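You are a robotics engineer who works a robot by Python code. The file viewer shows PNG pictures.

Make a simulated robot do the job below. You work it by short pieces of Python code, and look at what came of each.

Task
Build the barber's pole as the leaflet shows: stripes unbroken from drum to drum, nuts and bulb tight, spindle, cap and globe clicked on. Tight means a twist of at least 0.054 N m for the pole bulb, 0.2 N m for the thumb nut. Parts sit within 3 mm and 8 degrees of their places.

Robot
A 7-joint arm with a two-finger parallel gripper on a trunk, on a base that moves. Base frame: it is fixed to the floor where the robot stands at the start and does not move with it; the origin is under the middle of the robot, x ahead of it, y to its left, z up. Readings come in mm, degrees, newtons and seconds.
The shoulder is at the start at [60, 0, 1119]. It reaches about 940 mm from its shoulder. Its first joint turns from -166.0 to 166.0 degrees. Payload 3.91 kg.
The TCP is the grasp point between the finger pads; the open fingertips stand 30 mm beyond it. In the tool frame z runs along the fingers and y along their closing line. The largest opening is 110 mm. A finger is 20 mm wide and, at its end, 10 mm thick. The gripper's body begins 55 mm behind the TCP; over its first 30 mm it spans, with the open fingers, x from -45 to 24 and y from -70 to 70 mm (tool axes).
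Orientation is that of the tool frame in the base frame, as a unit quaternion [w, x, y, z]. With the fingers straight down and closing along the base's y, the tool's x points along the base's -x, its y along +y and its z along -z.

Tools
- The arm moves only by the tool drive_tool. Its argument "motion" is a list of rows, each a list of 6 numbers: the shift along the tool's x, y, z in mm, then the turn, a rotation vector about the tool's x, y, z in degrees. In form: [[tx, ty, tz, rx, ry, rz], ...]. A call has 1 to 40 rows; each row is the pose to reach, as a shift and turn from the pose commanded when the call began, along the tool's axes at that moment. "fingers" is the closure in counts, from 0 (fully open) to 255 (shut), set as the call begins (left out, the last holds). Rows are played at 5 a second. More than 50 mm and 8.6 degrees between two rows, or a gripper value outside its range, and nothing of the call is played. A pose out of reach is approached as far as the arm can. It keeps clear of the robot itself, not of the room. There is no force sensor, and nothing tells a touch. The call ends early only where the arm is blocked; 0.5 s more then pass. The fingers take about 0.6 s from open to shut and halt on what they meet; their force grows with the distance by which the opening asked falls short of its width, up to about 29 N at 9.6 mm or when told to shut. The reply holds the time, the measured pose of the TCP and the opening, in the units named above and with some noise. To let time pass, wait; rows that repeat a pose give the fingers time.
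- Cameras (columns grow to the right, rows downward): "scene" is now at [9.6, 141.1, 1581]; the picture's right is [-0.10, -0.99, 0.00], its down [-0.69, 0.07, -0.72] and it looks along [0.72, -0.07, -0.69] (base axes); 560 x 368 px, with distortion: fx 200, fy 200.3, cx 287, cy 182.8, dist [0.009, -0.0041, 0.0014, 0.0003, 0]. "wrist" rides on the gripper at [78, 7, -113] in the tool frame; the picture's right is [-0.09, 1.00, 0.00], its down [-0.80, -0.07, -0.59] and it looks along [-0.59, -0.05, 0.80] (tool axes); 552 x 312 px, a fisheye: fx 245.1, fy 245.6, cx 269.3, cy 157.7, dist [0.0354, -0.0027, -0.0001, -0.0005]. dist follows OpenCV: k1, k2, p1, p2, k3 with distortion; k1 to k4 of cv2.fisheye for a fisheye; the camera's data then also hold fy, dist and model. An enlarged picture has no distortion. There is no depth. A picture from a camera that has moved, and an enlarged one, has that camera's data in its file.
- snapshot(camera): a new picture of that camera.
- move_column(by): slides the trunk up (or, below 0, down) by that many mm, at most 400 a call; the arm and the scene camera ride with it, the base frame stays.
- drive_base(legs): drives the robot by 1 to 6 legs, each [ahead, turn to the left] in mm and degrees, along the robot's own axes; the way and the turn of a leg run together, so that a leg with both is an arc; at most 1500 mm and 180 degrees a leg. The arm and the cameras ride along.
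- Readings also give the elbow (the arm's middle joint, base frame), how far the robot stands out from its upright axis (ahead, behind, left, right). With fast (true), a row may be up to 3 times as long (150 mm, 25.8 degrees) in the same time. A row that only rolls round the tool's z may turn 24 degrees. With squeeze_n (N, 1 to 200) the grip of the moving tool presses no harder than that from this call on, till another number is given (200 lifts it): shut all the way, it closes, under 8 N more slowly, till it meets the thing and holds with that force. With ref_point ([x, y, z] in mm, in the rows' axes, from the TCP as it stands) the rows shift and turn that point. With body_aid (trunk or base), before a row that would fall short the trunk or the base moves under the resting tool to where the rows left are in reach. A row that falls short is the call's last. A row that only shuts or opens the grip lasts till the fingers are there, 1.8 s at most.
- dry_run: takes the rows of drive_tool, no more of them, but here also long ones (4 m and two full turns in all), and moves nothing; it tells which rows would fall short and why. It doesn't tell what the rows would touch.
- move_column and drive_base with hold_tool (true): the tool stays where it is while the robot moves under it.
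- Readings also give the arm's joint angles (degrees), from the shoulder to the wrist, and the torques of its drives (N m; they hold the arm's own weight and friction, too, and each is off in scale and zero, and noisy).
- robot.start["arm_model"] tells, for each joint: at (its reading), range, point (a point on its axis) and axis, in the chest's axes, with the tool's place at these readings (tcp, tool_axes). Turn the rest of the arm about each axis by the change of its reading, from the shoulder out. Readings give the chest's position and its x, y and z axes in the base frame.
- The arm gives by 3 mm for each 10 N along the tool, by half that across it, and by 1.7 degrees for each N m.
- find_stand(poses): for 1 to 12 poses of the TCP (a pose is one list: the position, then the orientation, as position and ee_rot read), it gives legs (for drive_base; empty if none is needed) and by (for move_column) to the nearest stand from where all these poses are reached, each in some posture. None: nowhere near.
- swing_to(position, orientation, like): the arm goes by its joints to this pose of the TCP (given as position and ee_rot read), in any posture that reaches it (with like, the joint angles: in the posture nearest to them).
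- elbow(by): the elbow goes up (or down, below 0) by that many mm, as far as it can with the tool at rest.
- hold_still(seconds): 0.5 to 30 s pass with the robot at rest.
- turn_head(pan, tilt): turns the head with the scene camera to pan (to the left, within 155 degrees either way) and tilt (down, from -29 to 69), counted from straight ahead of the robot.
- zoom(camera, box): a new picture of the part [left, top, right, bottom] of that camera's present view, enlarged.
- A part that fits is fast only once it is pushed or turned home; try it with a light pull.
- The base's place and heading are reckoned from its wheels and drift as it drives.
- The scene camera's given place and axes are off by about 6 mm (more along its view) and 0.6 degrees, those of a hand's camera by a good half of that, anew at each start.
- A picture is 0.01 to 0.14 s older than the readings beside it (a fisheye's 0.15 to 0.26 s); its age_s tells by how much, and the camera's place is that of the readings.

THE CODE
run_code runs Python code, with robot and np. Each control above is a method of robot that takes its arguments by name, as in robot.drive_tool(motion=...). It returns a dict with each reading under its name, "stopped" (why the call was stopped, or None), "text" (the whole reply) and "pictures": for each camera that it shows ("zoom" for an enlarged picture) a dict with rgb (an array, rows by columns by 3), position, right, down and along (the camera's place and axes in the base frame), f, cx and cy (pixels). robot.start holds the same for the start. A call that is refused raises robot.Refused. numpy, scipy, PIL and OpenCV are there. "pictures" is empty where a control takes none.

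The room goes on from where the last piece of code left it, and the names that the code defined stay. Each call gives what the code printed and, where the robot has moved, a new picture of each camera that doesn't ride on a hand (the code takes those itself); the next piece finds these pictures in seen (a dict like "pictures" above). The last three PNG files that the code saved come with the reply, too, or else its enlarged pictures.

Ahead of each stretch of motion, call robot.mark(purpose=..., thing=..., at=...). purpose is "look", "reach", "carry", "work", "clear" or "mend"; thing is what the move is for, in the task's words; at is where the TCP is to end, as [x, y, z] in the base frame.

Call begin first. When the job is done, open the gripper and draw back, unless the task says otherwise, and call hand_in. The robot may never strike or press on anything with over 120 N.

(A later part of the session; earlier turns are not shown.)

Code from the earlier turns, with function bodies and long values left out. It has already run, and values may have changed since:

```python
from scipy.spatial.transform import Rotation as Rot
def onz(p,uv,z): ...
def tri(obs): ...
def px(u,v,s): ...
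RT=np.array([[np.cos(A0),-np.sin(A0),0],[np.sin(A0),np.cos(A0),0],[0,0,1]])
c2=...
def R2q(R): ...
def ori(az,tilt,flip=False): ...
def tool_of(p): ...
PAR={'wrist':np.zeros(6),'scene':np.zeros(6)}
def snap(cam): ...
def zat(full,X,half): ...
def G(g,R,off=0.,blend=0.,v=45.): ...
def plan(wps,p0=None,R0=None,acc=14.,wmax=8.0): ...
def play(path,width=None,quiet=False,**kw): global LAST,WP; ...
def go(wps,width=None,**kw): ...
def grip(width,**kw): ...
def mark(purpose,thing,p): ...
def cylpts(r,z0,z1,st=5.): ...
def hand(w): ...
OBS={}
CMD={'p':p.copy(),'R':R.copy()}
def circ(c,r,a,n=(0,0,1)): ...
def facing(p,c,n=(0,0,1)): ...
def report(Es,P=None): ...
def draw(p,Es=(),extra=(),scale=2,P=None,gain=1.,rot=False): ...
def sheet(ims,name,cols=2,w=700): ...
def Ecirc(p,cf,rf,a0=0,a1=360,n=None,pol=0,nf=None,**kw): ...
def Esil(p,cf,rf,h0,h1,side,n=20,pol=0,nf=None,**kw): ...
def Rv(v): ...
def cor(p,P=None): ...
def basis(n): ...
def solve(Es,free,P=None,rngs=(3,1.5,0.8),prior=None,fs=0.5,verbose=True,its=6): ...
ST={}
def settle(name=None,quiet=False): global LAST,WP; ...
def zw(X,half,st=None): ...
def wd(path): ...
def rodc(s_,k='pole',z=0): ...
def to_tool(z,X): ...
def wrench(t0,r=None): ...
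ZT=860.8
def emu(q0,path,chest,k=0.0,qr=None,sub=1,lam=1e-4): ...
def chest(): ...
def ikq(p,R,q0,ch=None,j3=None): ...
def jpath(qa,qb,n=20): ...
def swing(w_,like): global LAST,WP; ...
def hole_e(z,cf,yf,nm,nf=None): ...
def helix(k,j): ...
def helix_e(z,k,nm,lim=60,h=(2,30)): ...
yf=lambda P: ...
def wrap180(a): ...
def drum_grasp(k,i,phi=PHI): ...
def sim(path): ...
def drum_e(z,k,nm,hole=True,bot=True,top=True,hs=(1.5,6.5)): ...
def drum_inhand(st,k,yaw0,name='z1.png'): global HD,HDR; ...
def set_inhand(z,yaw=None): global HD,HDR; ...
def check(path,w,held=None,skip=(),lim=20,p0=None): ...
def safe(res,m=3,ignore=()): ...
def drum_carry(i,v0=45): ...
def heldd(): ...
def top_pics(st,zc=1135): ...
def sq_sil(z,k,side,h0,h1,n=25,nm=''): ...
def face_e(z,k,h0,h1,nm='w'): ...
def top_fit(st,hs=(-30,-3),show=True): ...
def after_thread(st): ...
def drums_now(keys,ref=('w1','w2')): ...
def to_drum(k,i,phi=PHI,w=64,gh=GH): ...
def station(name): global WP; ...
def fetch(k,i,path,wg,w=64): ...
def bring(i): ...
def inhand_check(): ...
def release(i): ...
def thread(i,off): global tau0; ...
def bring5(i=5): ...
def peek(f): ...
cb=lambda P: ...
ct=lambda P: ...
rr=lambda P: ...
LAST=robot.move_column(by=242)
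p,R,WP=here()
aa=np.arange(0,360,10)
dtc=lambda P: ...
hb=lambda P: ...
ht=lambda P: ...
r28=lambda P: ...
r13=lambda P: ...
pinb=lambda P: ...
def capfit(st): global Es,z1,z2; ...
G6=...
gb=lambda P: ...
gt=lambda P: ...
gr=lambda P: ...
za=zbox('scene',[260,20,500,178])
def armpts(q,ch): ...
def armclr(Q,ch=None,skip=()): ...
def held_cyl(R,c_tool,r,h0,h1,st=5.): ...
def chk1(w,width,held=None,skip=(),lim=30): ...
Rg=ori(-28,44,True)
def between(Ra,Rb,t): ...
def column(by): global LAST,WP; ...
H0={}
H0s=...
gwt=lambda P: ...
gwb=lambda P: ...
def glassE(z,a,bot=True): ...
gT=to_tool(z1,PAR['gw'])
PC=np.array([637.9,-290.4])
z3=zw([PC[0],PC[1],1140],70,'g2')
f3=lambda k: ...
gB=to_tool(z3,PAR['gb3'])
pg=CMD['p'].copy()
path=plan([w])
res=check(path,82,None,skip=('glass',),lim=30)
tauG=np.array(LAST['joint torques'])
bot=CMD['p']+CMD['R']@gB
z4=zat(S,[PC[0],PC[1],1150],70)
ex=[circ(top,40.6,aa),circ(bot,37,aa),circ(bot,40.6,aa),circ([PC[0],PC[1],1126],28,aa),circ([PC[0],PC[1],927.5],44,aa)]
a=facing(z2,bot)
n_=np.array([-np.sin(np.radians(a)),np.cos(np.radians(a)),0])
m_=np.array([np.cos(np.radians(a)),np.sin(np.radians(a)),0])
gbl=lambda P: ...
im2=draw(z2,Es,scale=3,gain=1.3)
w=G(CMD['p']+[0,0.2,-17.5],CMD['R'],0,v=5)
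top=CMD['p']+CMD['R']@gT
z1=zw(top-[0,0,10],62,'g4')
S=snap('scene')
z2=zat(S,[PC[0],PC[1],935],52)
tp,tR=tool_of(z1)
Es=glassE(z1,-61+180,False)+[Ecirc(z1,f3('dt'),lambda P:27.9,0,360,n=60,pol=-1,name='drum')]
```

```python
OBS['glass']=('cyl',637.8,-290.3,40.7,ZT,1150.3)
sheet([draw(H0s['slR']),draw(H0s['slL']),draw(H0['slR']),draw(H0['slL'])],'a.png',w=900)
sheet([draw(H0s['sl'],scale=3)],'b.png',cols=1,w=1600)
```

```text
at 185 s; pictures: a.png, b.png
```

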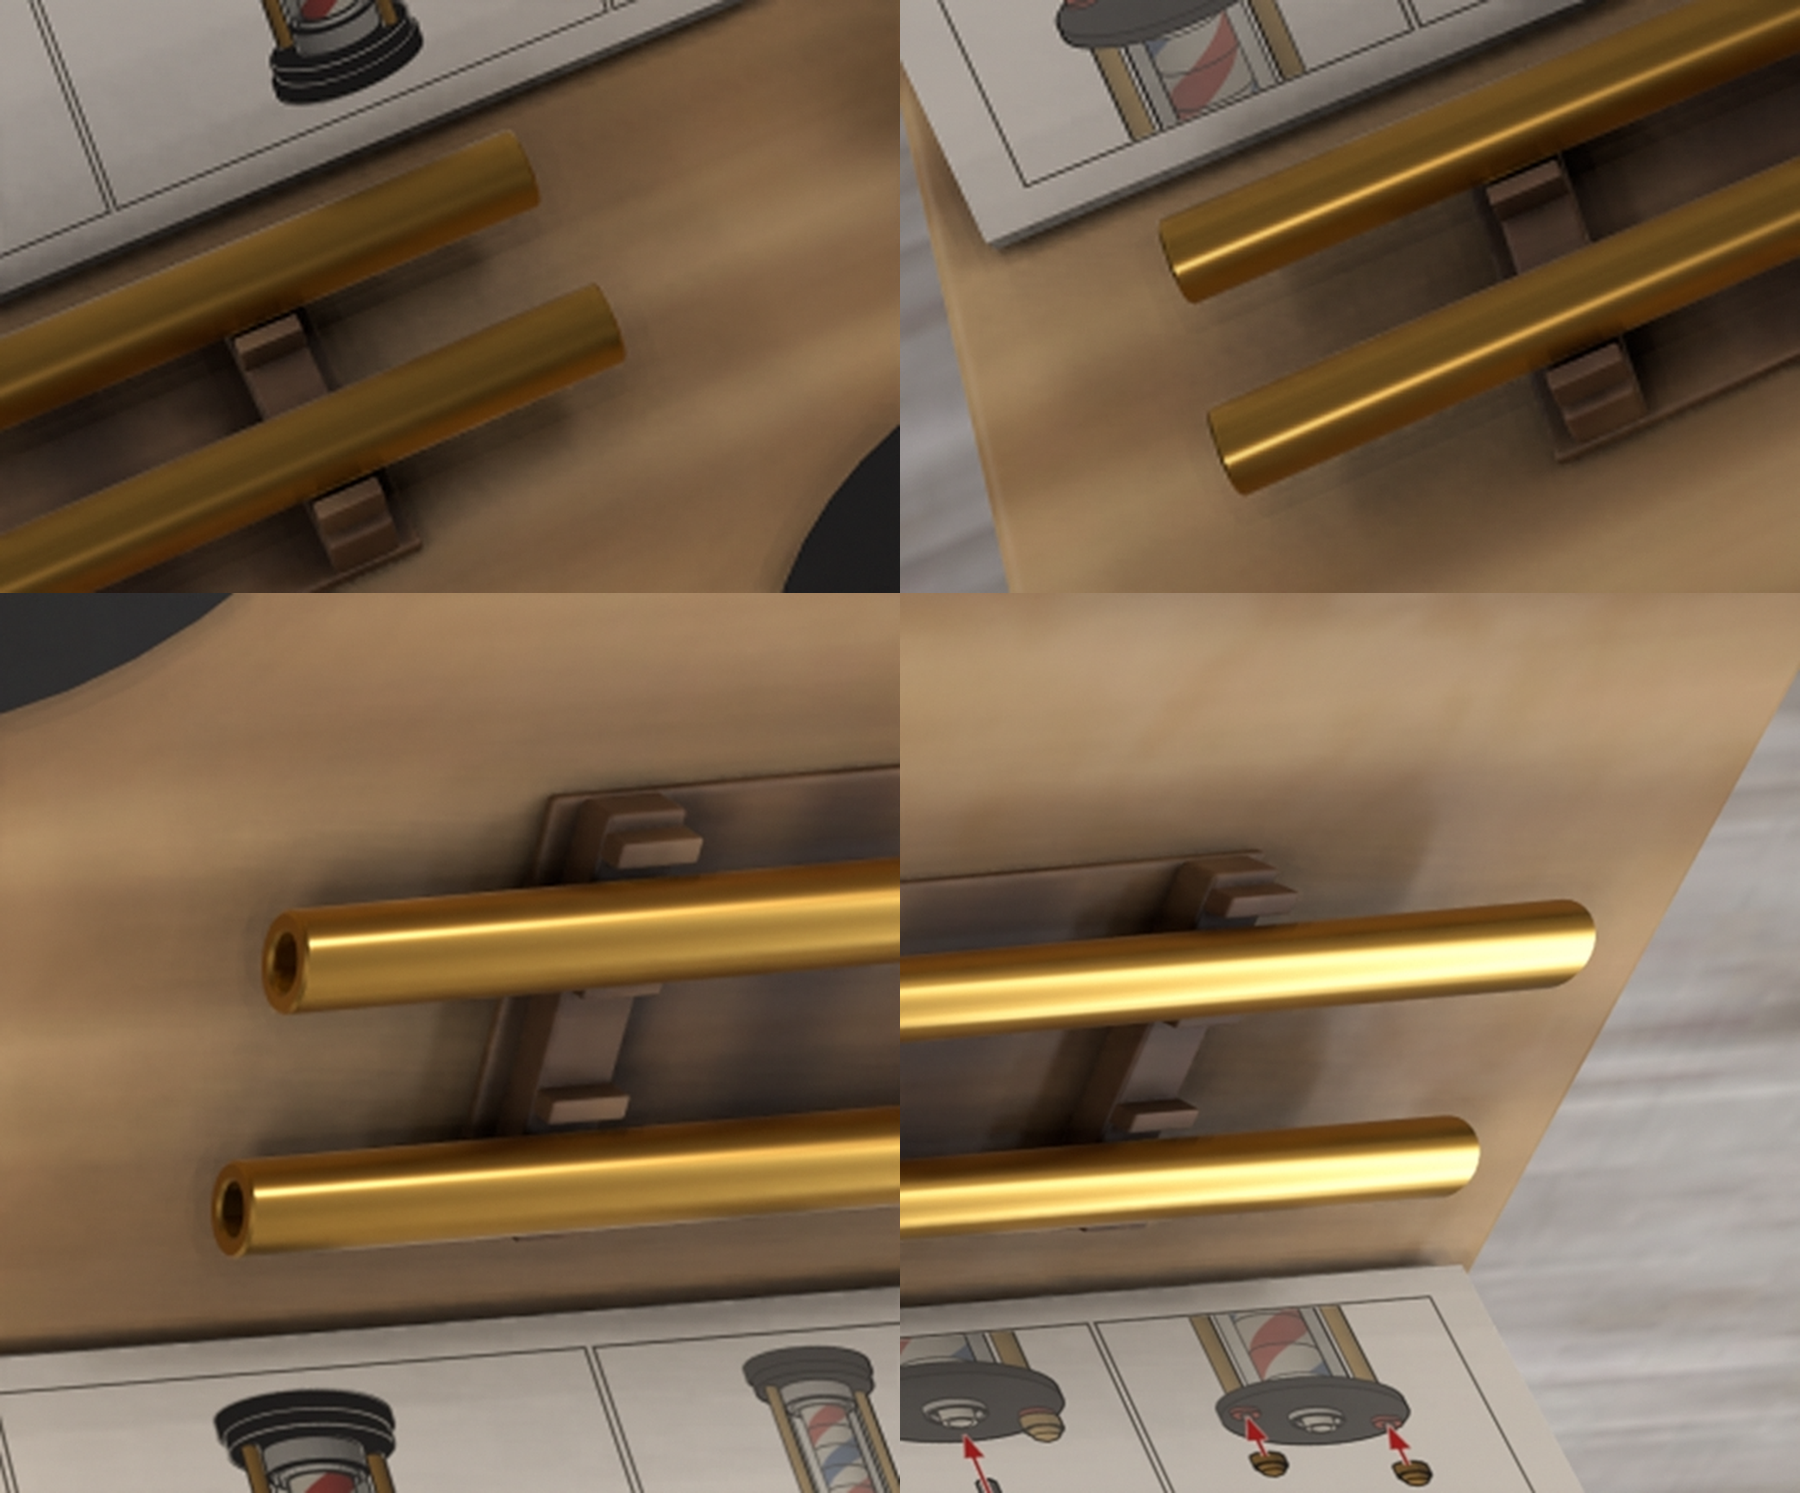

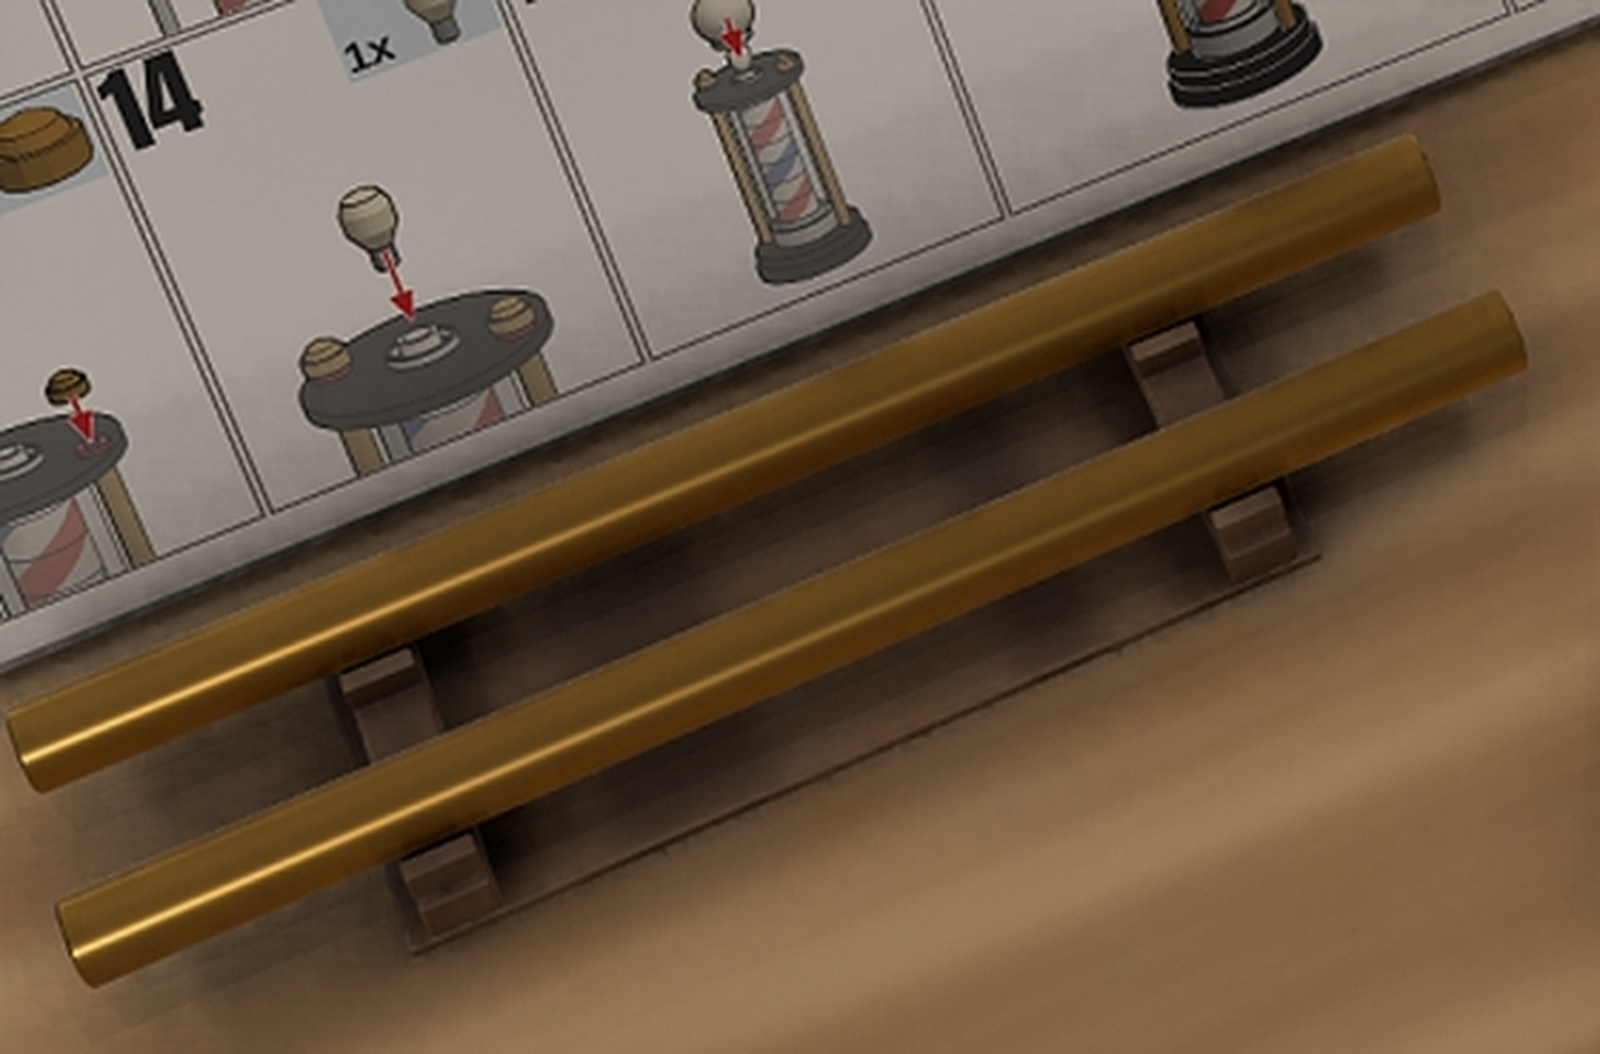

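```python
def unit(v): return np.array(v,float)/np.linalg.norm(v)
def sl_axis(k): return lambda P:unit(P[k][3:]-P[k][:3])
def sl_A(k): return lambda P:P[k][:3]
def sl_B(k): return lambda P:P[k][3:]
# initial by triangulation of end centres (900-px sheet coords)
def pp(p,x,y,s): return (cor(p),px(x,y,s))
ss=900/H0s['slR']['rgb'].shape[1]; sw=900/H0['slR']['rgb'].shape[1]
A1,e1=tri([pp(H0s['slR'],610,321,ss),pp(H0['slR'],286,961-593,sw)]); A2,e2=tri([pp(H0s['slR'],524,167,ss),pp(H0['slR'],234,1209-593,sw)])
B1,e3=tri([pp(H0s['slL'],1227-900,452,ss),pp(H0['slL'],1562-900,943-593,sw)]); B2,e4=tri([pp(H0s['slL'],1179-900,262,ss),pp(H0['slL'],1450-900,1156-593,sw)])
print(A1,A2,B1,B2,e1,e2,e3,e4)
PAR['s1']=np.r_[A1,B1]; PAR['s2']=np.r_[A2,B2]; PAR['sr']=np.array([7.5,4.5])
sr=lambda P:P['sr'][0]
Es=[]
for k in ('s1','s2'):
    for nm,p,h0,h1 in (('sR',H0s['slR'],3,40),('sL',H0s['slL'],208,245),('wR',H0['slR'],3,40),('wL',H0['slL'],208,245)):
        Es+=[Esil(p,sl_A(k),sr,h0,h1,s_,n=14,nf=sl_axis(k),thr=2,name=k+nm) for s_ in (1,-1)]
    Es+=[Ecirc(H0['slR'],sl_A(k),lambda P:P['sr'][1],0,360,n=20,nf=sl_axis(k),pol=1,thr=2,name=k+'hole')]
    for nm,p,cf in (('eL',H0['slL'],sl_B(k)),('eRs',H0s['slR'],sl_A(k))):
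        a=facing(p,cf(PAR),sl_axis(k)(PAR)); Es+=[Ecirc(p,cf,lambda P:P['sr'][0]-.3,a-60,a+60,n=12,nf=sl_axis(k),thr=2,name=k+nm)]
solve(Es,['s1','s2','sr'],rngs=(3,1.5,.8)); report(Es)
print([np.linalg.norm(PAR[k][3:]-PAR[k][:3]) for k in ('s1','s2')])
sheet([draw(H0s['slR'],Es),draw(H0s['slL'],Es),draw(H0['slR'],Es),draw(H0['slL'],Es)],'a.png',w=900)
```

```text
[760.52 -54.66 882.49] [802.7  -54.35 882.29] [759.82 195.27 882.69] [801.4  195.02 883.06] [0.33 0.33] [0.31 0.31] [0.6 0.6] [0.68 0.68]
s1 [760.77 -54.68 882.53 761.71 197.49 879.64] sd [0.06 0.04 0.1  0.1  0.18 0.16]
s2 [802.77 -54.46 882.27 803.81 197.59 879.58] sd [0.07 0.05 0.11 0.13 0.22 0.2 ]
sr [7.85 4.23] sd [0.01 0.04]
n 312 med|r| 0.372
s1sR 14 mean 1.81 mad 1.81 | s1sR 14 mean -2.10 mad 2.10 | s1sL 14 mean -0.34 mad 0.47 | s1sL 14 mean -0.07 mad 0.13 | s1wR 14 mean -1.03 mad 1.12 | s1wR 14 mean 0.06 mad 0.15 | s1wL 14 mean -0.26 mad 0.26 | s1wL 14 mean -0.19 mad 0.19 | s1hole 20 mean 0.01 mad 0.48 | s1eL 12 mean 0.02 mad 0.19 | s1eRs 12 mean -0.21 mad 0.21 | s2sR 14 mean 1.89 mad 1.89 | s2sR 14 mean -1.18 mad 1.18 | s2sL 14 mean 0.54 mad 0.54 | s2sL 14 mean 0.30 mad 0.30 | s2wR 14 mean -1.60 mad 1.60 | s2wR 14 mean 0.12 mad 0.12 | s2wL 14 mean 0.26 mad 0.26 | s2wL 14 mean 0.16 mad 0.19 | s2hole 20 mean 0.07 mad 0.42 | s2eL 12 mean 0.05 mad 0.12 | s2eRs 12 mean -0.55 mad 0.55 | 
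[np.float64(252.18707829619083), np.float64(252.07441212849605)]
at 185 s; pictures: a.png
```

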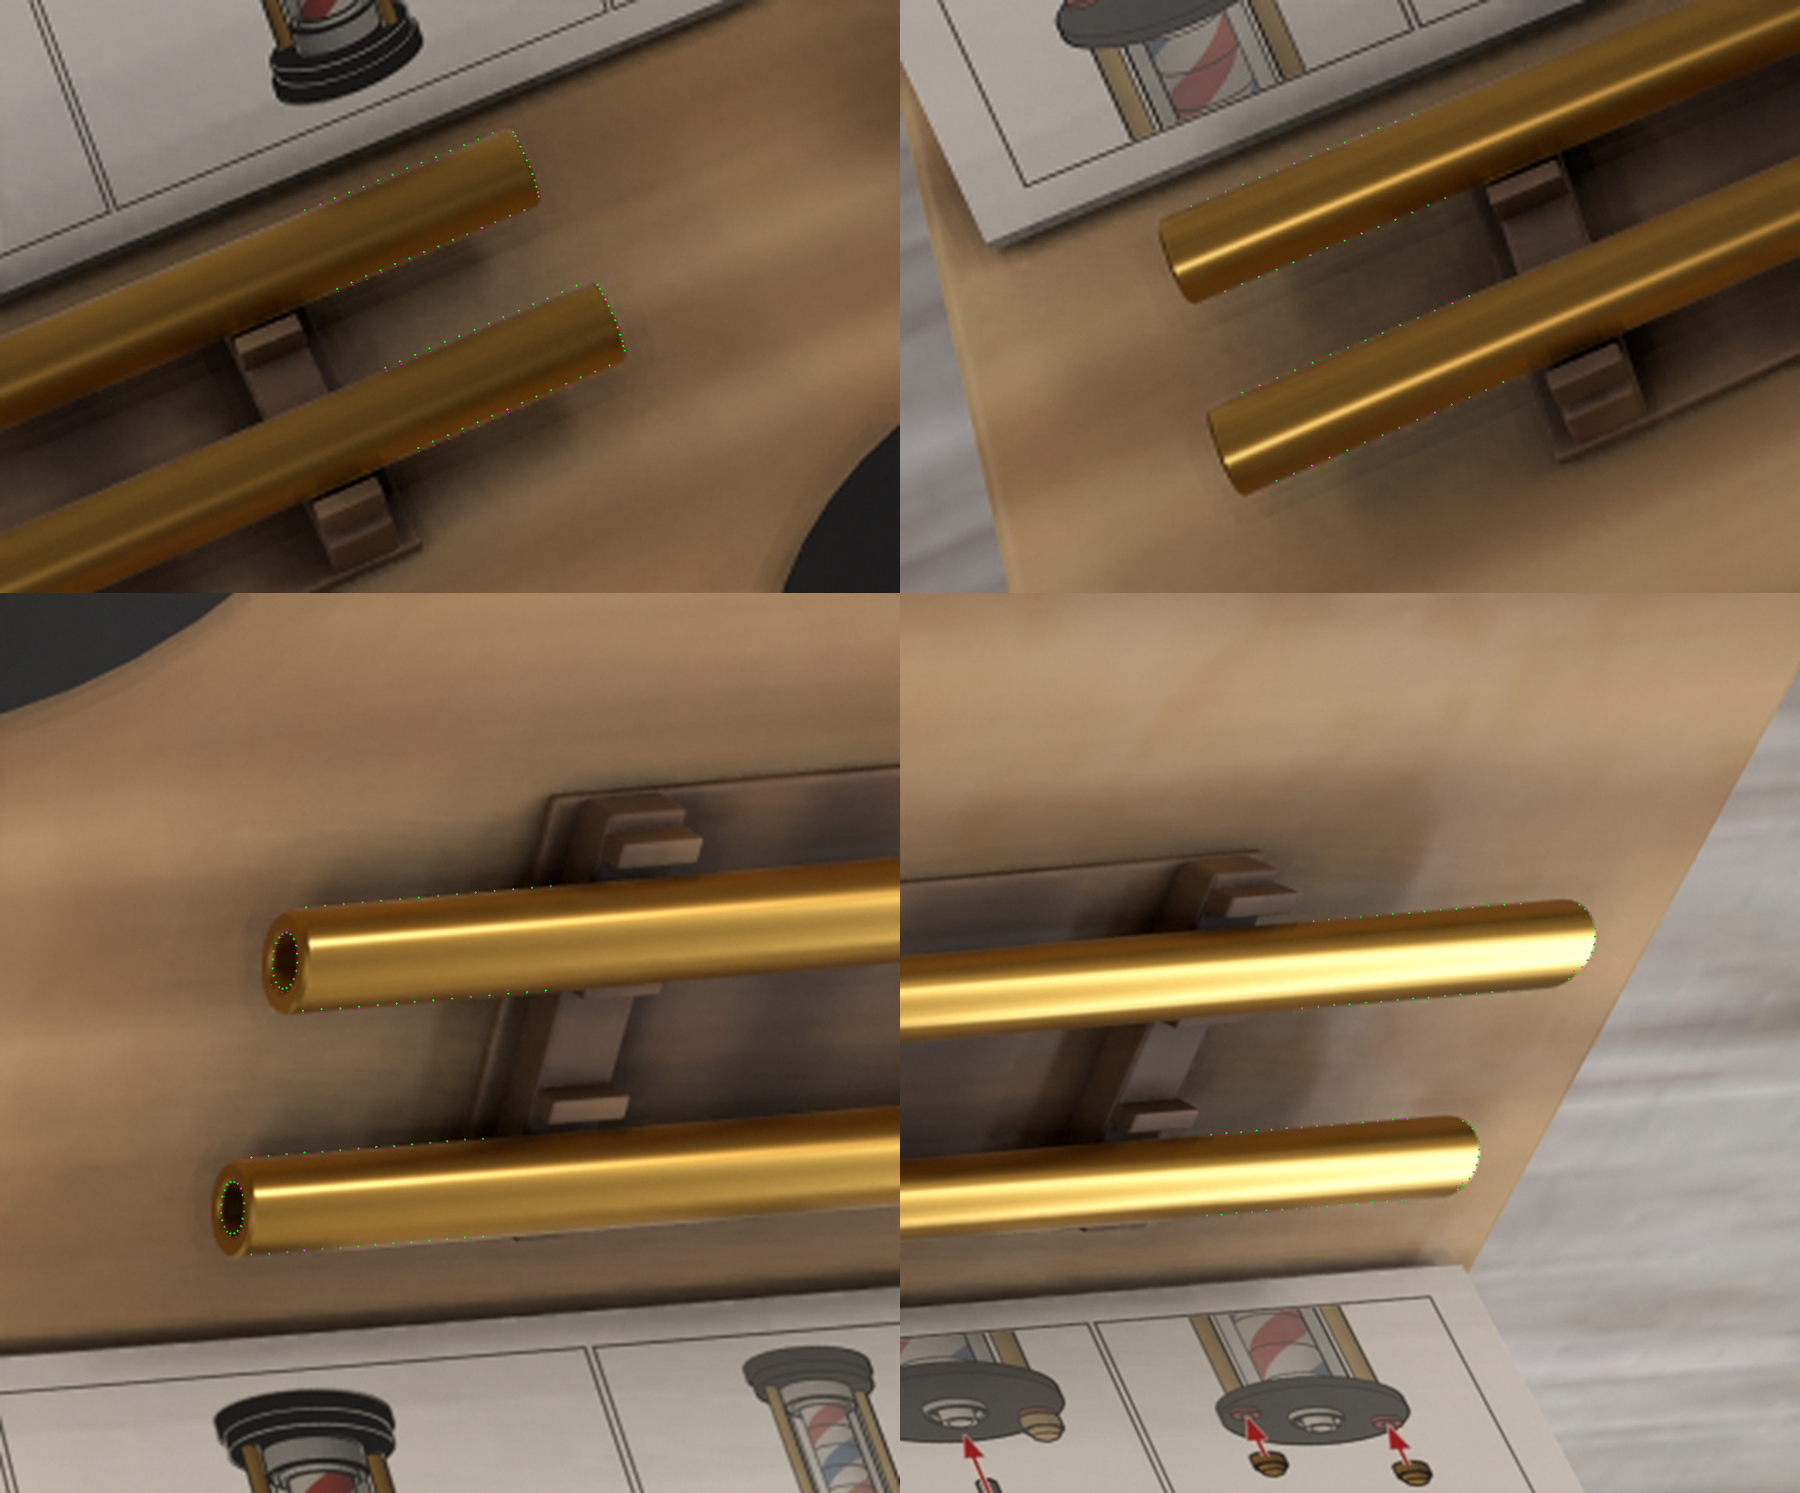

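```python
# leaflet foot: triangulate bottom-left corner and a point on bottom edge
X,e=tri([pp(H0s['slL'],997-900,245,ss),pp(H0['slL'],1463-900,1268-593,sw)]); print('leaflet corner',X,e)
print([onz(cor(H0['slR']),px(x,y-593,sw),X[2]).round(1) for x,y in ((10,1358),(890,1287))])
for k,(a_,b_) in (('sl1',(760.7,761.2)),('sl2',(802.8,803.3))): OBS[k]=('box',(a_-8,-55,874),(b_+8,196,890.5))
OBS['rest1']=('box',(738,-8,ZT),(826,8,884)); OBS['rest2']=('box',(738,132,ZT),(826,148,884)); OBS['restb']=('box',(736,-10,ZT),(828,150,865))
for nm,p,x,y,z in (('hornA',H0['slR'],660,852-593,883),('hornA2',H0['slR'],582,1108-593,883),('hornB',H0['slL'],1255-900,902-593,883),('baseA',H0['slR'],552,796-593,864),('baseB',H0['slL'],1258-900,851-593,864)): print(nm,onz(cor(p),px(x,y,sw),z).round(1))
SS=22
def Rx_(ax,deg): return Rv(unit(ax)*deg)
R1p=ori(90,52); c1=np.array([760.9,45,882.3]); w1p=G(c1,R1p,SS)
R1q=ori(-90,38,True); rodL=rodc(1)(PAR)[:2]+[.4,.1]; rodR=rodc(-1)(PAR)[:2]+[.4,.1]; print(rodL,rodR)
chk1(w1p,30); w=G(np.r_[rodL,900.8+150.4],R1q,SS); chk1(w,16,skip=('rodL',)); chk1(w,28)
R2p=Rx_([0,1,0],-14)@ori(-90,52); print(R2p[:,2]); c2=np.array([803,85,882.3]); w2p=G(c2,R2p,SS); chk1(w2p,30,skip=('sl1',)); print(wd([(w2p['p'],R2p)]))
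R2q=ori(90,38,True); w=G(np.r_[rodR,900.8+139.6],R2q,SS); chk1(w,16); w=G(np.r_[rodR,1185+139.6],R2q,SS); print(wd([(w['p'],R2q)]))
```

```text
leaflet corner [834.32 224.52 867.84] [1.37 1.37]
[array([835.8, -80.4, 867.8]), array([835.1,  67.1, 867.8])]
hornA [748.1  -1.7 883. ]
hornA2 [789.6  -2.7 883. ]
hornB [747.3 135.8 883. ]
baseA [745.1  -9.7 864. ]
baseB [745.  148.8 864. ]
[np.float64(638.4895068293175), np.float64(-232.43897151746464), 0.4, 0.1] [np.float64(636.5707431022425), np.float64(-348.6310591948201), 0.4, 0.1]
rows 1 clear: fing-sl2 3.9@0, fing-restb 4.5@0, fing-sl1 6.7@0, fing-table 8.7@0, cam-plate 11.0@0, fing-rest1 11.5@0, cam-bulb 16.5@0, cam-table 17.9@0, body-sl1 20.3@0, body-sl2 20.3@0
Traceback (most recent call last):
  File "code132", line 11, in <module>
    chk1(w1p,30); w=G(np.r_[rodL,900.8+150.4],R1q,SS); chk1(w,16,skip=('rodL',)); chk1(w,28)
                    ~^^^^^^^^^^^^^^^^^^^^^^^^^^^^^^^^
ValueError: operands could not be broadcast together with shapes (5,) (3,)
at 185 s; pictures: none, as the robot has not moved
```

```python
Xt,e=tri([pp(G6['glass'],105,30,900/G6['glass']['rgb'].shape[1]),pp(ST['g0']['full'],149,1178-900,900/552)]); print('top right',Xt,e)
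Xb=onz(cor(G6['bulb']),px(494,795-593,900/G6['bulb']['rgb'].shape[1]),867.8); print('bottom right?',Xb)
print([onz(cor(H0s['slR']),px(x,y,ss),867.8).round(1) for x,y in ((2,297),(715,2))])
sl=np.arctan2(Xt[0]-835,Xt[2]-867.8); print(np.degrees(sl))
Rl=np.array([[np.cos(sl),0,np.sin(sl)],[0,1,0],[-np.sin(sl),0,np.cos(sl)]])
OBS['leaflet']=('box',(-1,-206,0),(25,226,np.hypot(Xt[0]-835,Xt[2]-867.8)),Rl,np.array([835.,0,867.8]))
rodL=np.array(rodc(1)(PAR)[:2])+[.4,.1]; rodR=np.array(rodc(-1)(PAR)[:2])+[.4,.1]; print(rodL,rodR)
chk1(w1p,28); w=G(np.r_[rodL,900.8+150.4],R1q,SS); chk1(w,16,skip=('rodL',)); chk1(w,28)
for ro in (14,20,25):
    R2p=Rx_([0,1,0],-ro)@ori(-90,52); print(R2p[:,2]); c2=np.array([803,85,882.3]); w2p=G(c2,R2p,SS); chk1(w2p,30,skip=('sl1',)); print(wd([(w2p['p'],R2p)]))
R2q=ori(90,38,True); w=G(np.r_[rodR,900.8+139.6],R2q,SS); chk1(w,16); w=G(np.r_[rodR,1185+139.6],R2q,SS); print(wd([(w['p'],R2q)]))
```

```text
top right [ 990.45 -195.76 1124.8 ] [0.71 0.71]
bottom right? [ 836.59 -194.05  867.8 ]
[array([833.7,  39.7, 867.8]), array([ 835.2, -105.5,  867.8])]
31.169439677935912
[ 638.89 -232.34] [ 636.97 -348.53]
rows 1 clear: fing-restb 4.5@0, fing-sl2 4.9@0, fing-sl1 5.7@0, fing-table 8.7@0, cam-plate 11.0@0, fing-rest1 11.5@0, cam-bulb 16.5@0, cam-table 17.9@0, body-sl1 20.3@0, body-sl2 20.3@0, body-leaflet 24.8@0
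rows 1 clear: fing-glass 5.0@0, fing-stack 17.4@0
rows 1 clear: fing-glass 6.3@0, fing-rodL 9.6@0, cam-rodL 17.2@0, fing-stack 18.6@0, body-rodL 24.6@0
[ 0.15 -0.79 -0.6 ]
rows 1 clear: fing-restb -1.2@0, fing-table 3.0@0, body-leaflet 4.7@0, fing-sl2 5.0@0, fing-leaflet 7.2@0, fing-rest2 11.5@0, cam-table 15.0@0, cam-leaflet 15.0@0, body-rest2 16.7@0, body-sl2 18.6@0, cam-sl2 23.5@0
[698.]
[ 0.21 -0.79 -0.58]
rows 1 clear: fing-restb -1.8@0, fing-table 0.9@0, fing-sl2 4.4@0, fing-leaflet 8.2@0, fing-rest2 8.6@0, body-leaflet 12.2@0, body-rest2 12.8@0, cam-table 13.7@0, cam-leaflet 16.5@0, body-sl2 18.0@0, cam-sl2 23.2@0, body-restb 24.2@0, body-table 24.3@0
[687.]
[ 0.26 -0.79 -0.56]
rows 1 clear: fing-restb -2.1@0, fing-table -0.7@0, fing-sl2 4.0@0, fing-rest2 6.1@0, fing-leaflet 9.3@0, body-rest2 9.5@0, cam-table 12.6@0, body-table 17.7@0, body-sl2 17.7@0, cam-leaflet 18.0@0, body-leaflet 18.6@0, body-restb 19.1@0, cam-sl2 22.9@0
[679.]
rows 1 clear: fing-rodR 3.6@0, fing-glass 5.3@0, cam-rodR 8.5@0, fing-stack 18.3@0, body-rodR 24.4@0
[707.]
at 185 s; pictures: none, as the robot has not moved
```

```python
_hand0=hand
def boxpts(lo,hi,st=5.):
    g=[np.linspace(a,b,max(2,int(np.ceil((b-a)/st))+1)) for a,b in zip(lo,hi)]
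    X=np.stack(np.meshgrid(*g,indexing='ij'),-1).reshape(-1,3)
    m=np.zeros(len(X),bool)
    for i in range(3): m|=(X[:,i]==g[i][0])|(X[:,i]==g[i][-1])
    return X[m]
def hand(w):
    h=dict(_hand0(w)); y=max(61,w/2+21)
    h['body']=np.vstack([boxpts((-25,-y,-85),(25,y,-55)),boxpts((-47,-22,-110),(-24,22,-55)),boxpts((-31,-62,-125),(31,62,-72))])
    return h
# overlay the model on an old scene zoom for a check
tp,tR=ST['c6']['p'],ST['c6']['R']
def boxedges(lo,hi):
    X=boxpts(lo,hi,3.); k=sum(((X[:,i]==lo[i])|(X[:,i]==hi[i])).astype(int) for i in range(3)); return X[k>=2]
ex=[boxedges(*b)@tR.T+tp for b in (((-25,-61,-85),(25,61,-55)),((-47,-22,-110),(-24,22,-55)),((-31,-62,-125),(31,62,-72)),((30,-15,-133),(96,29,-95)))]
im=draw(za,[],ex,scale=6); sheet([im.crop((400,1000,1400,1800))],'a.png',cols=1,w=1200)
OBS['restb']=('box',(742,-10,ZT),(822,150,864)); OBS['rest1']=('box',(745,-8,ZT),(819,5,884)); OBS['rest2']=('box',(745,130,ZT),(819,146,884))
SS=23
R1p=ori(90,47); w1p=G(c1,R1p,SS); R1q=ori(-90,43,True); chk1(w1p,27); chk1(G(np.r_[rodL,900.8+150.4],R1q,SS),16)
for ro in (5,8,11):
    R2p=Rx_([0,1,0],-ro)@ori(-90,47); w2p=G(c2,R2p,SS); chk1(w2p,27,skip=('sl1',)); print(wd([(w2p['p'],R2p)]))
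```

```text
rows 1 clear: fing-sl1 5.2@0, fing-sl2 5.4@0, fing-restb 6.2@0, fing-table 9.4@0, fing-rest1 16.0@0, cam-bulb 18.1@0, cam-plate 20.7@0, body-sl1 26.7@0, body-sl2 26.7@0
rows 1 clear: fing-rodL 3.6@0, fing-glass 5.7@0, fing-stack 18.1@0, cam-rodL 24.9@0
rows 1 clear: fing-restb 4.2@0, fing-sl2 4.5@0, body-leaflet 5.2@0, fing-table 7.4@0, fing-leaflet 7.8@0, fing-rest2 17.6@0, cam-leaflet 19.7@0, body-sl2 26.0@0
[706.]
rows 1 clear: fing-restb 3.1@0, fing-sl2 4.1@0, fing-table 6.3@0, fing-leaflet 8.0@0, body-leaflet 8.6@0, fing-rest2 16.5@0, cam-leaflet 20.9@0, body-sl2 25.7@0, body-rest2 28.4@0, cam-table 30.0@0
[699.]
rows 1 clear: fing-restb 2.0@0, fing-sl2 3.8@0, fing-table 5.2@0, fing-leaflet 8.4@0, body-leaflet 12.1@0, fing-rest2 15.2@0, cam-leaflet 22.1@0, body-sl2 25.3@0, body-rest2 25.8@0, cam-table 29.1@0
[693.]
at 185 s; pictures: a.png
```

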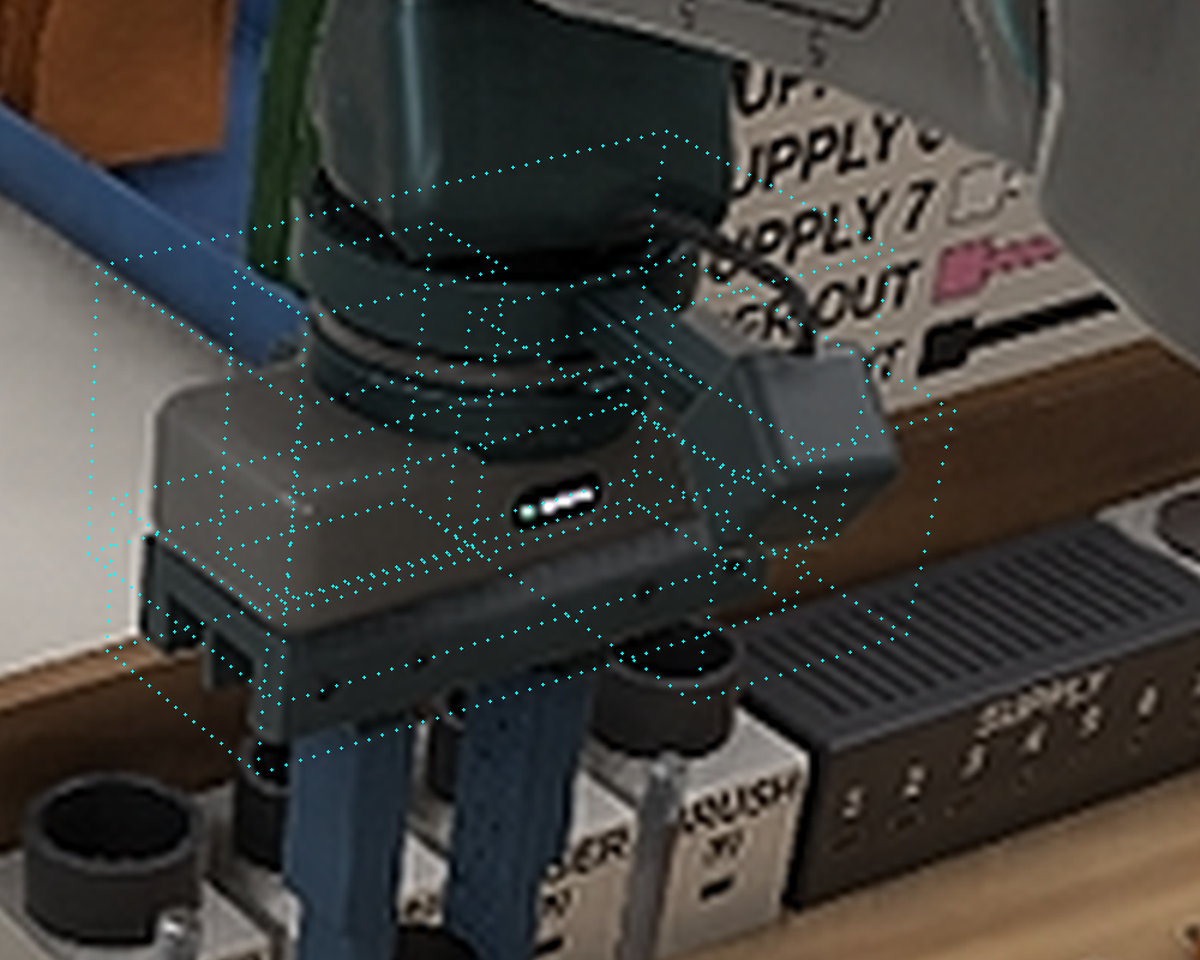

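```python
w1pre=G(c1+[0,-10,48],R1p,SS,v=35)
R0=CMD['R']; p0=CMD['p']
wps=[G(p0-R0[:,2]*25+[0,0,50],R0,0,blend=30,v=35),G([660,-90,1190],between(R0,R1p,.35),0,blend=90),G([745,10,1010],between(R0,R1p,.9),0,blend=50),w1pre]
pathS=plan(wps); res=check(pathS,95,lim=35)
Q=emu(LAST['joint angles'],pathS,chest()); print(sim(pathS),armclr(Q)); print(Q[::3].round(0))
pa=plan([w1p],p0=w1pre['p'],R0=R1p); Qa=emu(Q[-1],pa,chest()); print(Qa[-1].round(0),armclr(Qa))
def sleeve_pts(R,c_tool,axis_w,up,down,r=8):
    ax=R.T@unit(axis_w); b1,b2=basis(ax)[:2]
    X=cylpts(r,-up,down,5.); return np.array(c_tool)+np.outer(X[:,0],b1)+np.outer(X[:,1],b2)+np.outer(X[:,2],ax)
print(basis([0,0,1]))
heldS=sleeve_pts(R1p,[0,0,SS],[0,1,0],100,150.5)
wps=[G(c1+[0,0,60],R1p,SS,blend=35,v=35),G([730,-20,1170],between(R1p,R1q,.45),SS,blend=100),G([660,-160,1350],between(R1p,R1q,.95),SS,blend=50),G(np.r_[rodL+[0,18],1183+150.4],R1q,SS,v=30)]
pb=plan(wps,p0=w1p['p'],R0=R1p); res=check(pb,16,heldS,skip=('sl1',),p0=(w1p['p'],R1p),lim=35); Qb=emu(Qa[-1],pb,chest()); print(Qb[::3].round(0),armclr(Qb))
pc_=plan([G(np.r_[rodL,900.8+150.4],R1q,SS)],p0=pb[-1][0],R0=R1q); Qc=emu(Qb[-1],pc_,chest()); print(Qc.round(0),armclr(Qc))
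```

```text
rows 17 clear: fing-glass 6.5@1, body-rodL 15.3@0, fing-rodL 15.5@0, fing-stack 18.8@0, fing-sl2 27.7@16, fing-captop 34.3@0
q [ 14.  72.  56.  86.  -8.  45. -93.] dq 11 margin 24 [((-58, 16), 'rodL'), ((-29, 16), 'glass'), ((-4, 16), 'captop')]
[[ 20.  13.  37. 123. -75.  43. -71.]
 [ 20.   8.  43. 116. -50.  49. -88.]
 [ 15.  18.  49. 106. -31.  57. -86.]
 [ 13.  33.  51. 100. -21.  54. -83.]
 [ 14.  52.  54.  94. -12.  48. -86.]
 [ 14.  70.  56.  87.  -8.  45. -92.]]
[ 12.  77.  54.  84.  -9.  42. -95.] [((-61, 2), 'rodL'), ((-50, 3), 'glass'), ((-26, 3), 'stack')]
(array([1., 0., 0.]), array([0., 1., 0.]), array([0., 0., 1.]))
rows 17 clear: held-rest1 0.4@0, held-rest2 0.4@0, held-rodL 10.0@16, fing-sl2 15.0@0, fing-restb 16.3@0, fing-table 19.5@0, held-restb 20.4@0, cam-bulb 21.9@0, fing-rest1 23.4@0, held-table 23.6@0, held-sl2 26.3@0, cam-plate 29.9@0
[[ 12.  76.  54.  84.  -9.  42. -94.]
 [ 12.  61.  54.  89.  -9.  47. -85.]
 [  6.  40.  49.  87. -14.  62. -74.]
 [  0.  28.  44.  81. -25.  81. -70.]
 [ -3.  20.  39.  79. -40.  94. -73.]
 [  1.  13.  36.  87. -49.  91. -77.]] [((-60, 0), 'rodL'), ((-45, 0), 'glass'), ((-21, 0), 'stack')]
[[  2.  13.  35.  90. -50.  89. -76.]
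 [  2.  13.  35.  93. -50.  86. -74.]
 [  2.  14.  35.  97. -51.  83. -70.]
 [  2.  16.  34. 102. -53.  79. -65.]
 [  2.  19.  34. 106. -55.  76. -60.]
 [  1.  22.  33. 109. -58.  72. -55.]
 [  0.  25.  31. 111. -62.  70. -50.]
 [ -1.  28.  30. 113. -65.  68. -45.]
 [ -1.  31.  29. 113. -66.  67. -43.]
 [ -1.  31.  29. 114. -67.  66. -42.]] [((98, 9), 'rodL'), ((126, 9), 'glass'), ((147, 9), 'stack')]
at 185 s; pictures: none, as the robot has not moved
```

```python
for j3 in (20,10,0,-10,-20):
    q=ikq(w1p['p'],R1p,[-15,55,j3,85,40,50,-110],None,j3); print(j3,q.round(0),armclr(q))
wout=G(p0-R0[:,2]*45+[0,0,45],R0,0,v=35)
po=plan([G(p0-R0[:,2]*12+[0,0,22],R0,0,blend=15,v=30),wout]); res=check(po,95,lim=60); Qo=emu(LAST['joint angles'],po,chest()); print(Qo[-1].round(0))
for j3 in (5,-5):
    qp=ikq(w1pre['p'],R1p,[-15,55,j3,85,40,50,-110],None,j3); print(qp.round(0))
    jp=jpath(Qo[-1],qp,24); res=check(jp,95,p0=po[-1],lim=60); print(armclr(np.linspace(Qo[-1],qp,24))); print(np.array([p for p,R in jp])[::3].round(0))
    pa=plan([w1p],p0=w1pre['p'],R0=R1p); Qa=emu(qp,pa,chest()); print(Qa[-1].round(0),armclr(Qa))
    Qb=emu(Qa[-1],pb,chest()); print(Qb[::4].round(0),armclr(Qb)); Qc=emu(Qb[-1],pc_,chest()); print(Qc[::4].round(0),armclr(Qc))
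```

```text
20 [  -7.   63.   20.   84.   40.   48. -128.] [((5, 0), 'rodL'), ((33, 0), 'glass'), ((53, 0), 'stack')]
10 [ -14.   62.   10.   84.   50.   53. -133.] [((26, 0), 'rodL'), ((52, 0), 'glass'), ((67, 0), 'bulb')]
0 [ -20.   61.    0.   84.   59.   58. -138.] [((47, 0), 'rodL'), ((67, 0), 'bulb'), ((71, 0), 'glass')]
-10 [ -27.   62.  -10.   84.   67.   64. -141.] [((66, 0), 'rodL'), ((67, 0), 'bulb'), ((87, 0), 'glass')]
-20 [ -33.   63.  -20.   84.   75.   70. -143.] [((67, 0), 'bulb'), ((82, 0), 'rodL'), ((90, 0), 'leaflet')]
rows 5 clear: fing-glass 6.5@0, body-rodL 14.4@0, fing-rodL 15.3@0, fing-stack 18.7@0, fing-captop 34.3@0, fing-rodR 37.4@0, fing-spindle 40.2@0, body-glass 41.6@0
[ 22.   4.  41. 120. -59.  45. -86.]
[ -16.   56.    5.   86.   53.   58. -133.]
rows 24 clear: fing-glass 6.8@3, cam-rodL 8.8@9, cam-glass 10.0@11, body-rodL 17.8@6, fing-stack 23.9@4, fing-rodL 26.1@0, fing-sl2 27.7@23, cam-stack 30.5@11, wrist-rodL 31.4@11, fing-captop 34.8@3, cam-captop 35.9@10, fing-leaflet 39.3@23, fing-spindle 40.9@3, cam-bulb 41.4@23, body-glass 42.9@7, cam-spindle 43.5@10, fing-rest1 44.4@23, fing-sl1 48.0@23, body-leaflet 54.2@23, fing-restb 54.2@23, fing-table 57.4@23, wrist-glass 58.6@11
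[((31, 19), 'rodL'), ((57, 20), 'glass'), ((78, 20), 'stack')]
[[ 620. -247. 1210.]
 [ 631. -227. 1167.]
 [ 644. -197. 1126.]
 [ 659. -161. 1090.]
 [ 676. -121. 1057.]
 [ 697.  -80. 1027.]
 [ 720.  -41.  997.]
 [ 744.   -5.  967.]]
[ -16.   62.    6.   84.   54.   55. -135.] [((35, 3), 'rodL'), ((60, 3), 'glass'), ((67, 3), 'bulb')]
[[ -16.   60.    6.   84.   54.   55. -135.]
 [ -25.   41.   -4.   89.   41.   59. -117.]
 [ -41.   26.  -18.   82.   11.   73.  -93.]
 [ -51.   19.  -27.   79.  -20.   85.  -87.]
 [ -53.   12.  -31.   89.  -37.   81.  -86.]] [((37, 0), 'rodL'), ((62, 0), 'glass'), ((77, 0), 'bulb')]
[[-53.  12. -31.  90. -37.  80. -85.]
 [-52.  18. -31. 106. -38.  63. -73.]
 [-50.  31. -31. 113. -40.  46. -62.]] [((98, 9), 'rodL'), ((126, 9), 'glass'), ((147, 9), 'stack')]
[ -23.   56.   -5.   86.   61.   63. -136.]
rows 24 clear: cam-rodL 2.6@9, cam-glass 3.1@11, fing-glass 11.1@2, body-rodL 15.6@6, cam-stack 21.5@11, fing-rodL 23.7@1, wrist-rodL 25.6@10, cam-captop 27.2@10, fing-stack 27.4@3, fing-sl2 27.7@23, cam-spindle 34.7@10, fing-leaflet 39.3@23, fing-captop 39.6@3, cam-bulb 41.4@23, body-glass 41.9@7, fing-rest1 44.4@23, fing-spindle 45.5@3, fing-sl1 46.3@22, wrist-glass 52.4@11, body-leaflet 54.2@23, fing-restb 54.2@23, fing-table 57.4@23
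[((33, 18), 'rodL'), ((56, 18), 'glass'), ((78, 18), 'stack')]
[[ 619. -248. 1210.]
 [ 626. -229. 1164.]
 [ 636. -199. 1122.]
 [ 649. -162. 1085.]
 [ 666. -121. 1052.]
 [ 688.  -80. 1023.]
 [ 714.  -41.  994.]
 [ 742.   -5.  965.]]
[ -23.   61.   -4.   84.   63.   60. -139.] [((52, 0), 'rodL'), ((67, 3), 'bulb'), ((75, 0), 'glass')]
[[ -23.   60.   -4.   84.   62.   60. -139.]
 [ -32.   42.  -14.   89.   48.   62. -121.]
 [ -48.   28.  -30.   82.   16.   74.  -98.]
 [ -60.   21.  -40.   79.  -15.   84.  -91.]
 [ -64.   14.  -46.   89.  -33.   79.  -89.]] [((55, 0), 'rodL'), ((77, 0), 'bulb'), ((78, 0), 'glass')]
[[-64.  14. -46.  90. -33.  78. -88.]
 [-62.  21. -45. 106. -33.  60. -77.]
 [-58.  34. -43. 113. -31.  42. -69.]] [((98, 9), 'rodL'), ((126, 9), 'glass'), ((147, 9), 'stack')]
at 185 s; pictures: none, as the robot has not moved
```

```python
wout=G([635,-130,1225],between(R0,R1p,.3),0,v=45)
po=plan([G(p0-R0[:,2]*25+[0,0,45],R0,0,blend=30,v=30),wout]); res=check(po,95,lim=40); Qo=emu(LAST['joint angles'],po,chest()); print(Qo[-1].round(0))
qp=ikq(w1pre['p'],R1p,[-15,55,3,85,40,50,-110],None,3); print(qp.round(0))
jp=jpath(Qo[-1],qp,24); res=check(jp,95,p0=po[-1],lim=60); print(armclr(np.linspace(Qo[-1],qp,24))); print(np.array([p for p,R in jp])[::3].round(0))
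pa=plan([w1p],p0=w1pre['p'],R0=R1p); Qa=emu(qp,pa,chest()); print(Qa[-1].round(0),armclr(Qa)); check(pa,27,p0=(w1pre['p'],R1p))
```

```text
rows 8 clear: fing-glass 6.5@1, body-rodL 15.4@0, fing-rodL 15.5@0, fing-stack 18.8@0, fing-captop 34.3@0, fing-rodR 37.7@0
[ 19.  10.  48. 107. -26.  59. -94.]
[ -17.   56.    3.   86.   55.   59. -133.]
rows 24 clear: fing-sl2 27.7@23, fing-leaflet 39.3@23, cam-bulb 41.4@23, fing-rest1 44.4@23, fing-sl1 48.0@23, cam-rodL 51.0@8, body-leaflet 54.2@23, fing-restb 54.2@23, fing-table 57.4@23
[((39, 21), 'rodL'), ((64, 22), 'glass'), ((84, 23), 'stack')]
[[ 639. -125. 1214.]
 [ 652. -106. 1182.]
 [ 666.  -86. 1151.]
 [ 682.  -64. 1120.]
 [ 699.  -44. 1088.]
 [ 717.  -24. 1053.]
 [ 734.   -6. 1015.]
 [ 751.    9.  975.]]
[ -18.   61.    4.   84.   56.   56. -136.] [((39, 1), 'rodL'), ((64, 3), 'glass'), ((67, 3), 'bulb')]
rows 4 clear: fing-sl1 5.2@3, fing-sl2 5.4@3, fing-restb 6.2@3, fing-table 9.4@3, fing-rest1 16.0@3, cam-bulb 18.1@3
at 185 s; pictures: none, as the robot has not moved
```

```python
mark('clear','glass tube',wout)
grip(95)
play(po)
mark('reach','brass sleeve',w1p)
swing(w1pre,qp)
settle('s0')
print(armclr(LAST['joint angles']))
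z1=zw([761,60,882],55,'s0'); S=snap('scene'); z2=zat(S,[775,40,890],80)
def slcirc(k,hs): return [circ(PAR[k][:3]+sl_axis(k)(PAR)*h,8,aa,sl_axis(k)(PAR)) for h in hs]
for k,u_ in (('s1',760.8),('s2',802.8)): PAR[k]=np.array([u_,-54.6,882.4,u_+.4,195.6,882.4])
ex=slcirc('s1',(0,60,100,150,250))+slcirc('s2',(0,60,100,150,250))
sheet([draw(z1,[],ex),draw(WP,[],ex),draw(z2,[],ex)],'a.png',w=900)
```

```text
t 185.6 rows 1 tcp [ 633.24 -280.82 1147.05] azt [119.18  44.01  -0.08] err [ 1.26 -1.68 -0.72] [ 0.03 -0.08  0.18] grip 95.1 
   q [19.2, 15.0, 36.8, 122.9, -77.7, 42.5, -68.8] tau [-0.59, -12.54, 2.02, -7.71, -0.6, 0.15, 0.05] trunk 11.0
t 187.6 rows 8 tcp [ 637.4  -130.71 1226.62] azt [110.78  17.7   -4.96] err [ 2.4  -0.71  1.62] [-0.14  0.08 -0.1 ] grip 95.1 
   q [17.5, 9.9, 47.1, 106.4, -25.8, 59.5, -94.1] tau [-0.41, -10.25, 2.11, -8.86, -0.15, -0.13, -0.02] trunk 11.0
Traceback (most recent call last):
  File "code138", line 5, in <module>
    swing(w1pre,qp)
    ~~~~~^^^^^^^^^^
  File "code71", line 4, in swing
    LAST=r=robot.swing_to(position=[float(x) for x in frT(w_['p'])],orientation=R2q(RT@w_['R']),like=[float(x) for x in like])
                                                                                ~~~^^^^^^^^^^^^
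TypeError: 'numpy.ndarray' object is not callable
at 188 s; pictures: scene
```

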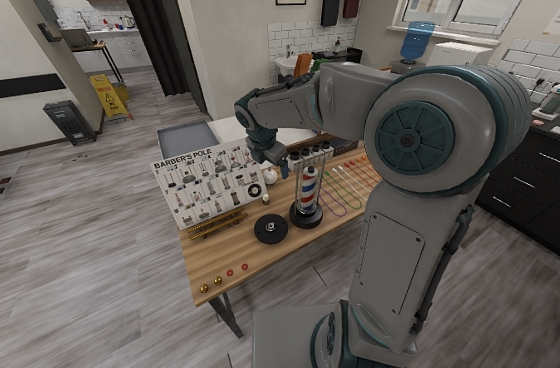

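```python
Rq2=R2q
def R2q(R):
    x,y,z,w=Rot.from_matrix(R).as_quat(); return [float(w),float(x),float(y),float(z)]
print(R2q(RT@CMD['R']),LAST['ee_rot'])
import types,dis
used={}
for n_,f_ in list(globals().items()):
    if isinstance(f_,types.FunctionType) and f_.__globals__ is globals():
        for ins in dis.get_instructions(f_):
            if ins.opname=='LOAD_GLOBAL' and ins.argval in globals() and not callable(globals()[ins.argval]) and not isinstance(globals()[ins.argval],types.ModuleType): used.setdefault(ins.argval,[]).append(n_)
print({k:sorted(set(v))[:4] for k,v in used.items()})
```

```text
[0.015513055303677829, 0.9109995493161682, -0.38284728190513556, 0.15253565156622603] [0.017, 0.911, -0.383, 0.152]
{'ZT': ['cb', 'ct', 'cycle', 'drum_grasp'], 'RT': ['emu', 'frT', 'ikT', 'ikq'], 'A0': ['unwrap'], 'AM': ['fk'], 'rng_': ['emu', 'ik', 'ikT', 'ikq'], 'M_R': ['intool', 'tool_of'], 'M_t': ['intool', 'tool_of'], 'CMD': ['_check', 'chk1', 'column', 'drum_carry'], 'OBS': ['_check', 'armclr', 'f', 'fetch'], 'PAR': ['after_thread', 'capfit', 'col_e', 'col_top'], 'robot': ['column', 'dry', 'mark', 'play'], 'LOG': ['play'], 'LIN': ['fimg'], 'WP': ['after_thread', 'handmask', 'inhand_check', 'settle'], 'ST': ['pri', 'settle', 'station'], 'SG': ['pri', 'priA'], 'LAST': ['chest', 'column', 'fetch', 'shoulder'], 'HN': ['spK', 'sp_measure'], 'HS': ['spK', 'sp_measure'], 'pc': ['spK'], 'STN': ['priA'], 'PSI': ['cycle'], 'pcc': ['cycle'], 'SPY': ['drum_carry', 'drum_grasp', 'top_fit'], 'TILT': ['drum_grasp'], 'GH': ['drum_grasp'], 'HD': ['after_thread', 'bring', 'bring5', 'drum_carry'], 'HDR': ['after_thread', 'drum_carry', 'heldd', 'inhand_check'], 'SPC': ['bring', 'bring5', 'drum_carry', 'release'], 'ZTIP': ['drum_carry'], 'tau0': ['after_thread', 'inhand_check'], 'DK':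 ['drums_now'], 'ZD0': ['bring', 'bring5', 'release', 'thread'], 'z2': ['capfit'], 'z1': ['capfit'], 'a1': ['capfit'], 'Es': ['capfit'], 'bot': ['gbl'], 'n_': ['gbl'], 'HB': ['_hand0']}
at 188 s; pictures: none, as the robot has not moved
```

```python
jp=jpath(LAST['joint angles'],qp,24); res=check(jp,95,lim=60); safe(res,15); print(armclr(np.linspace(LAST['joint angles'],qp,24)))
mark('reach','brass sleeve',w1p)
swing(w1pre,qp)
settle('s0')
print(armclr(LAST['joint angles']))
z1=zw([761,60,882],55,'s0'); S=snap('scene'); z2=zat(S,[775,40,890],80)
def slcirc(k,hs): return [circ(PAR[k][:3]+sl_axis(k)(PAR)*h,8,aa,sl_axis(k)(PAR)) for h in hs]
for k,u_ in (('s1',760.8),('s2',802.8)): PAR[k]=np.array([u_,-54.6,882.4,u_+.4,195.6,882.4])
ex=slcirc('s1',(0,60,100,150,250))+slcirc('s2',(0,60,100,150,250))
sheet([draw(z1,[],ex),draw(WP,[],ex),draw(z2,[],ex)],'a.png',w=900)
```

```text
rows 24 clear: fing-sl2 27.7@23, fing-leaflet 39.3@23, cam-bulb 41.4@23, fing-rest1 44.4@23, fing-sl1 48.0@23, cam-rodL 53.7@8, body-leaflet 54.2@23, fing-restb 54.2@23, fing-table 57.4@23
[((40, 22), 'rodL'), ((65, 22), 'glass'), ((84, 23), 'stack')]
t 190.1 None err [ 0.79 -0.81  0.16] [-0.04  0.22  0.07] read [1.7  0.12 0.51] [-15.5, 56.3, 6.0, 85.0, 51.7, 57.7, -131.6]
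settled tcp [761.8   17.63 946.48] azt [90.08 46.92  0.21] err [ 0.9  -0.55  0.49] [-0.08  0.21  0.08] read-cam [0.79 0.89 0.32] grip 95.1
[((37, 0), 'rodL'), ((63, 0), 'glass'), ((82, 0), 'stack')]
at 191 s; pictures: scene, a.png
```

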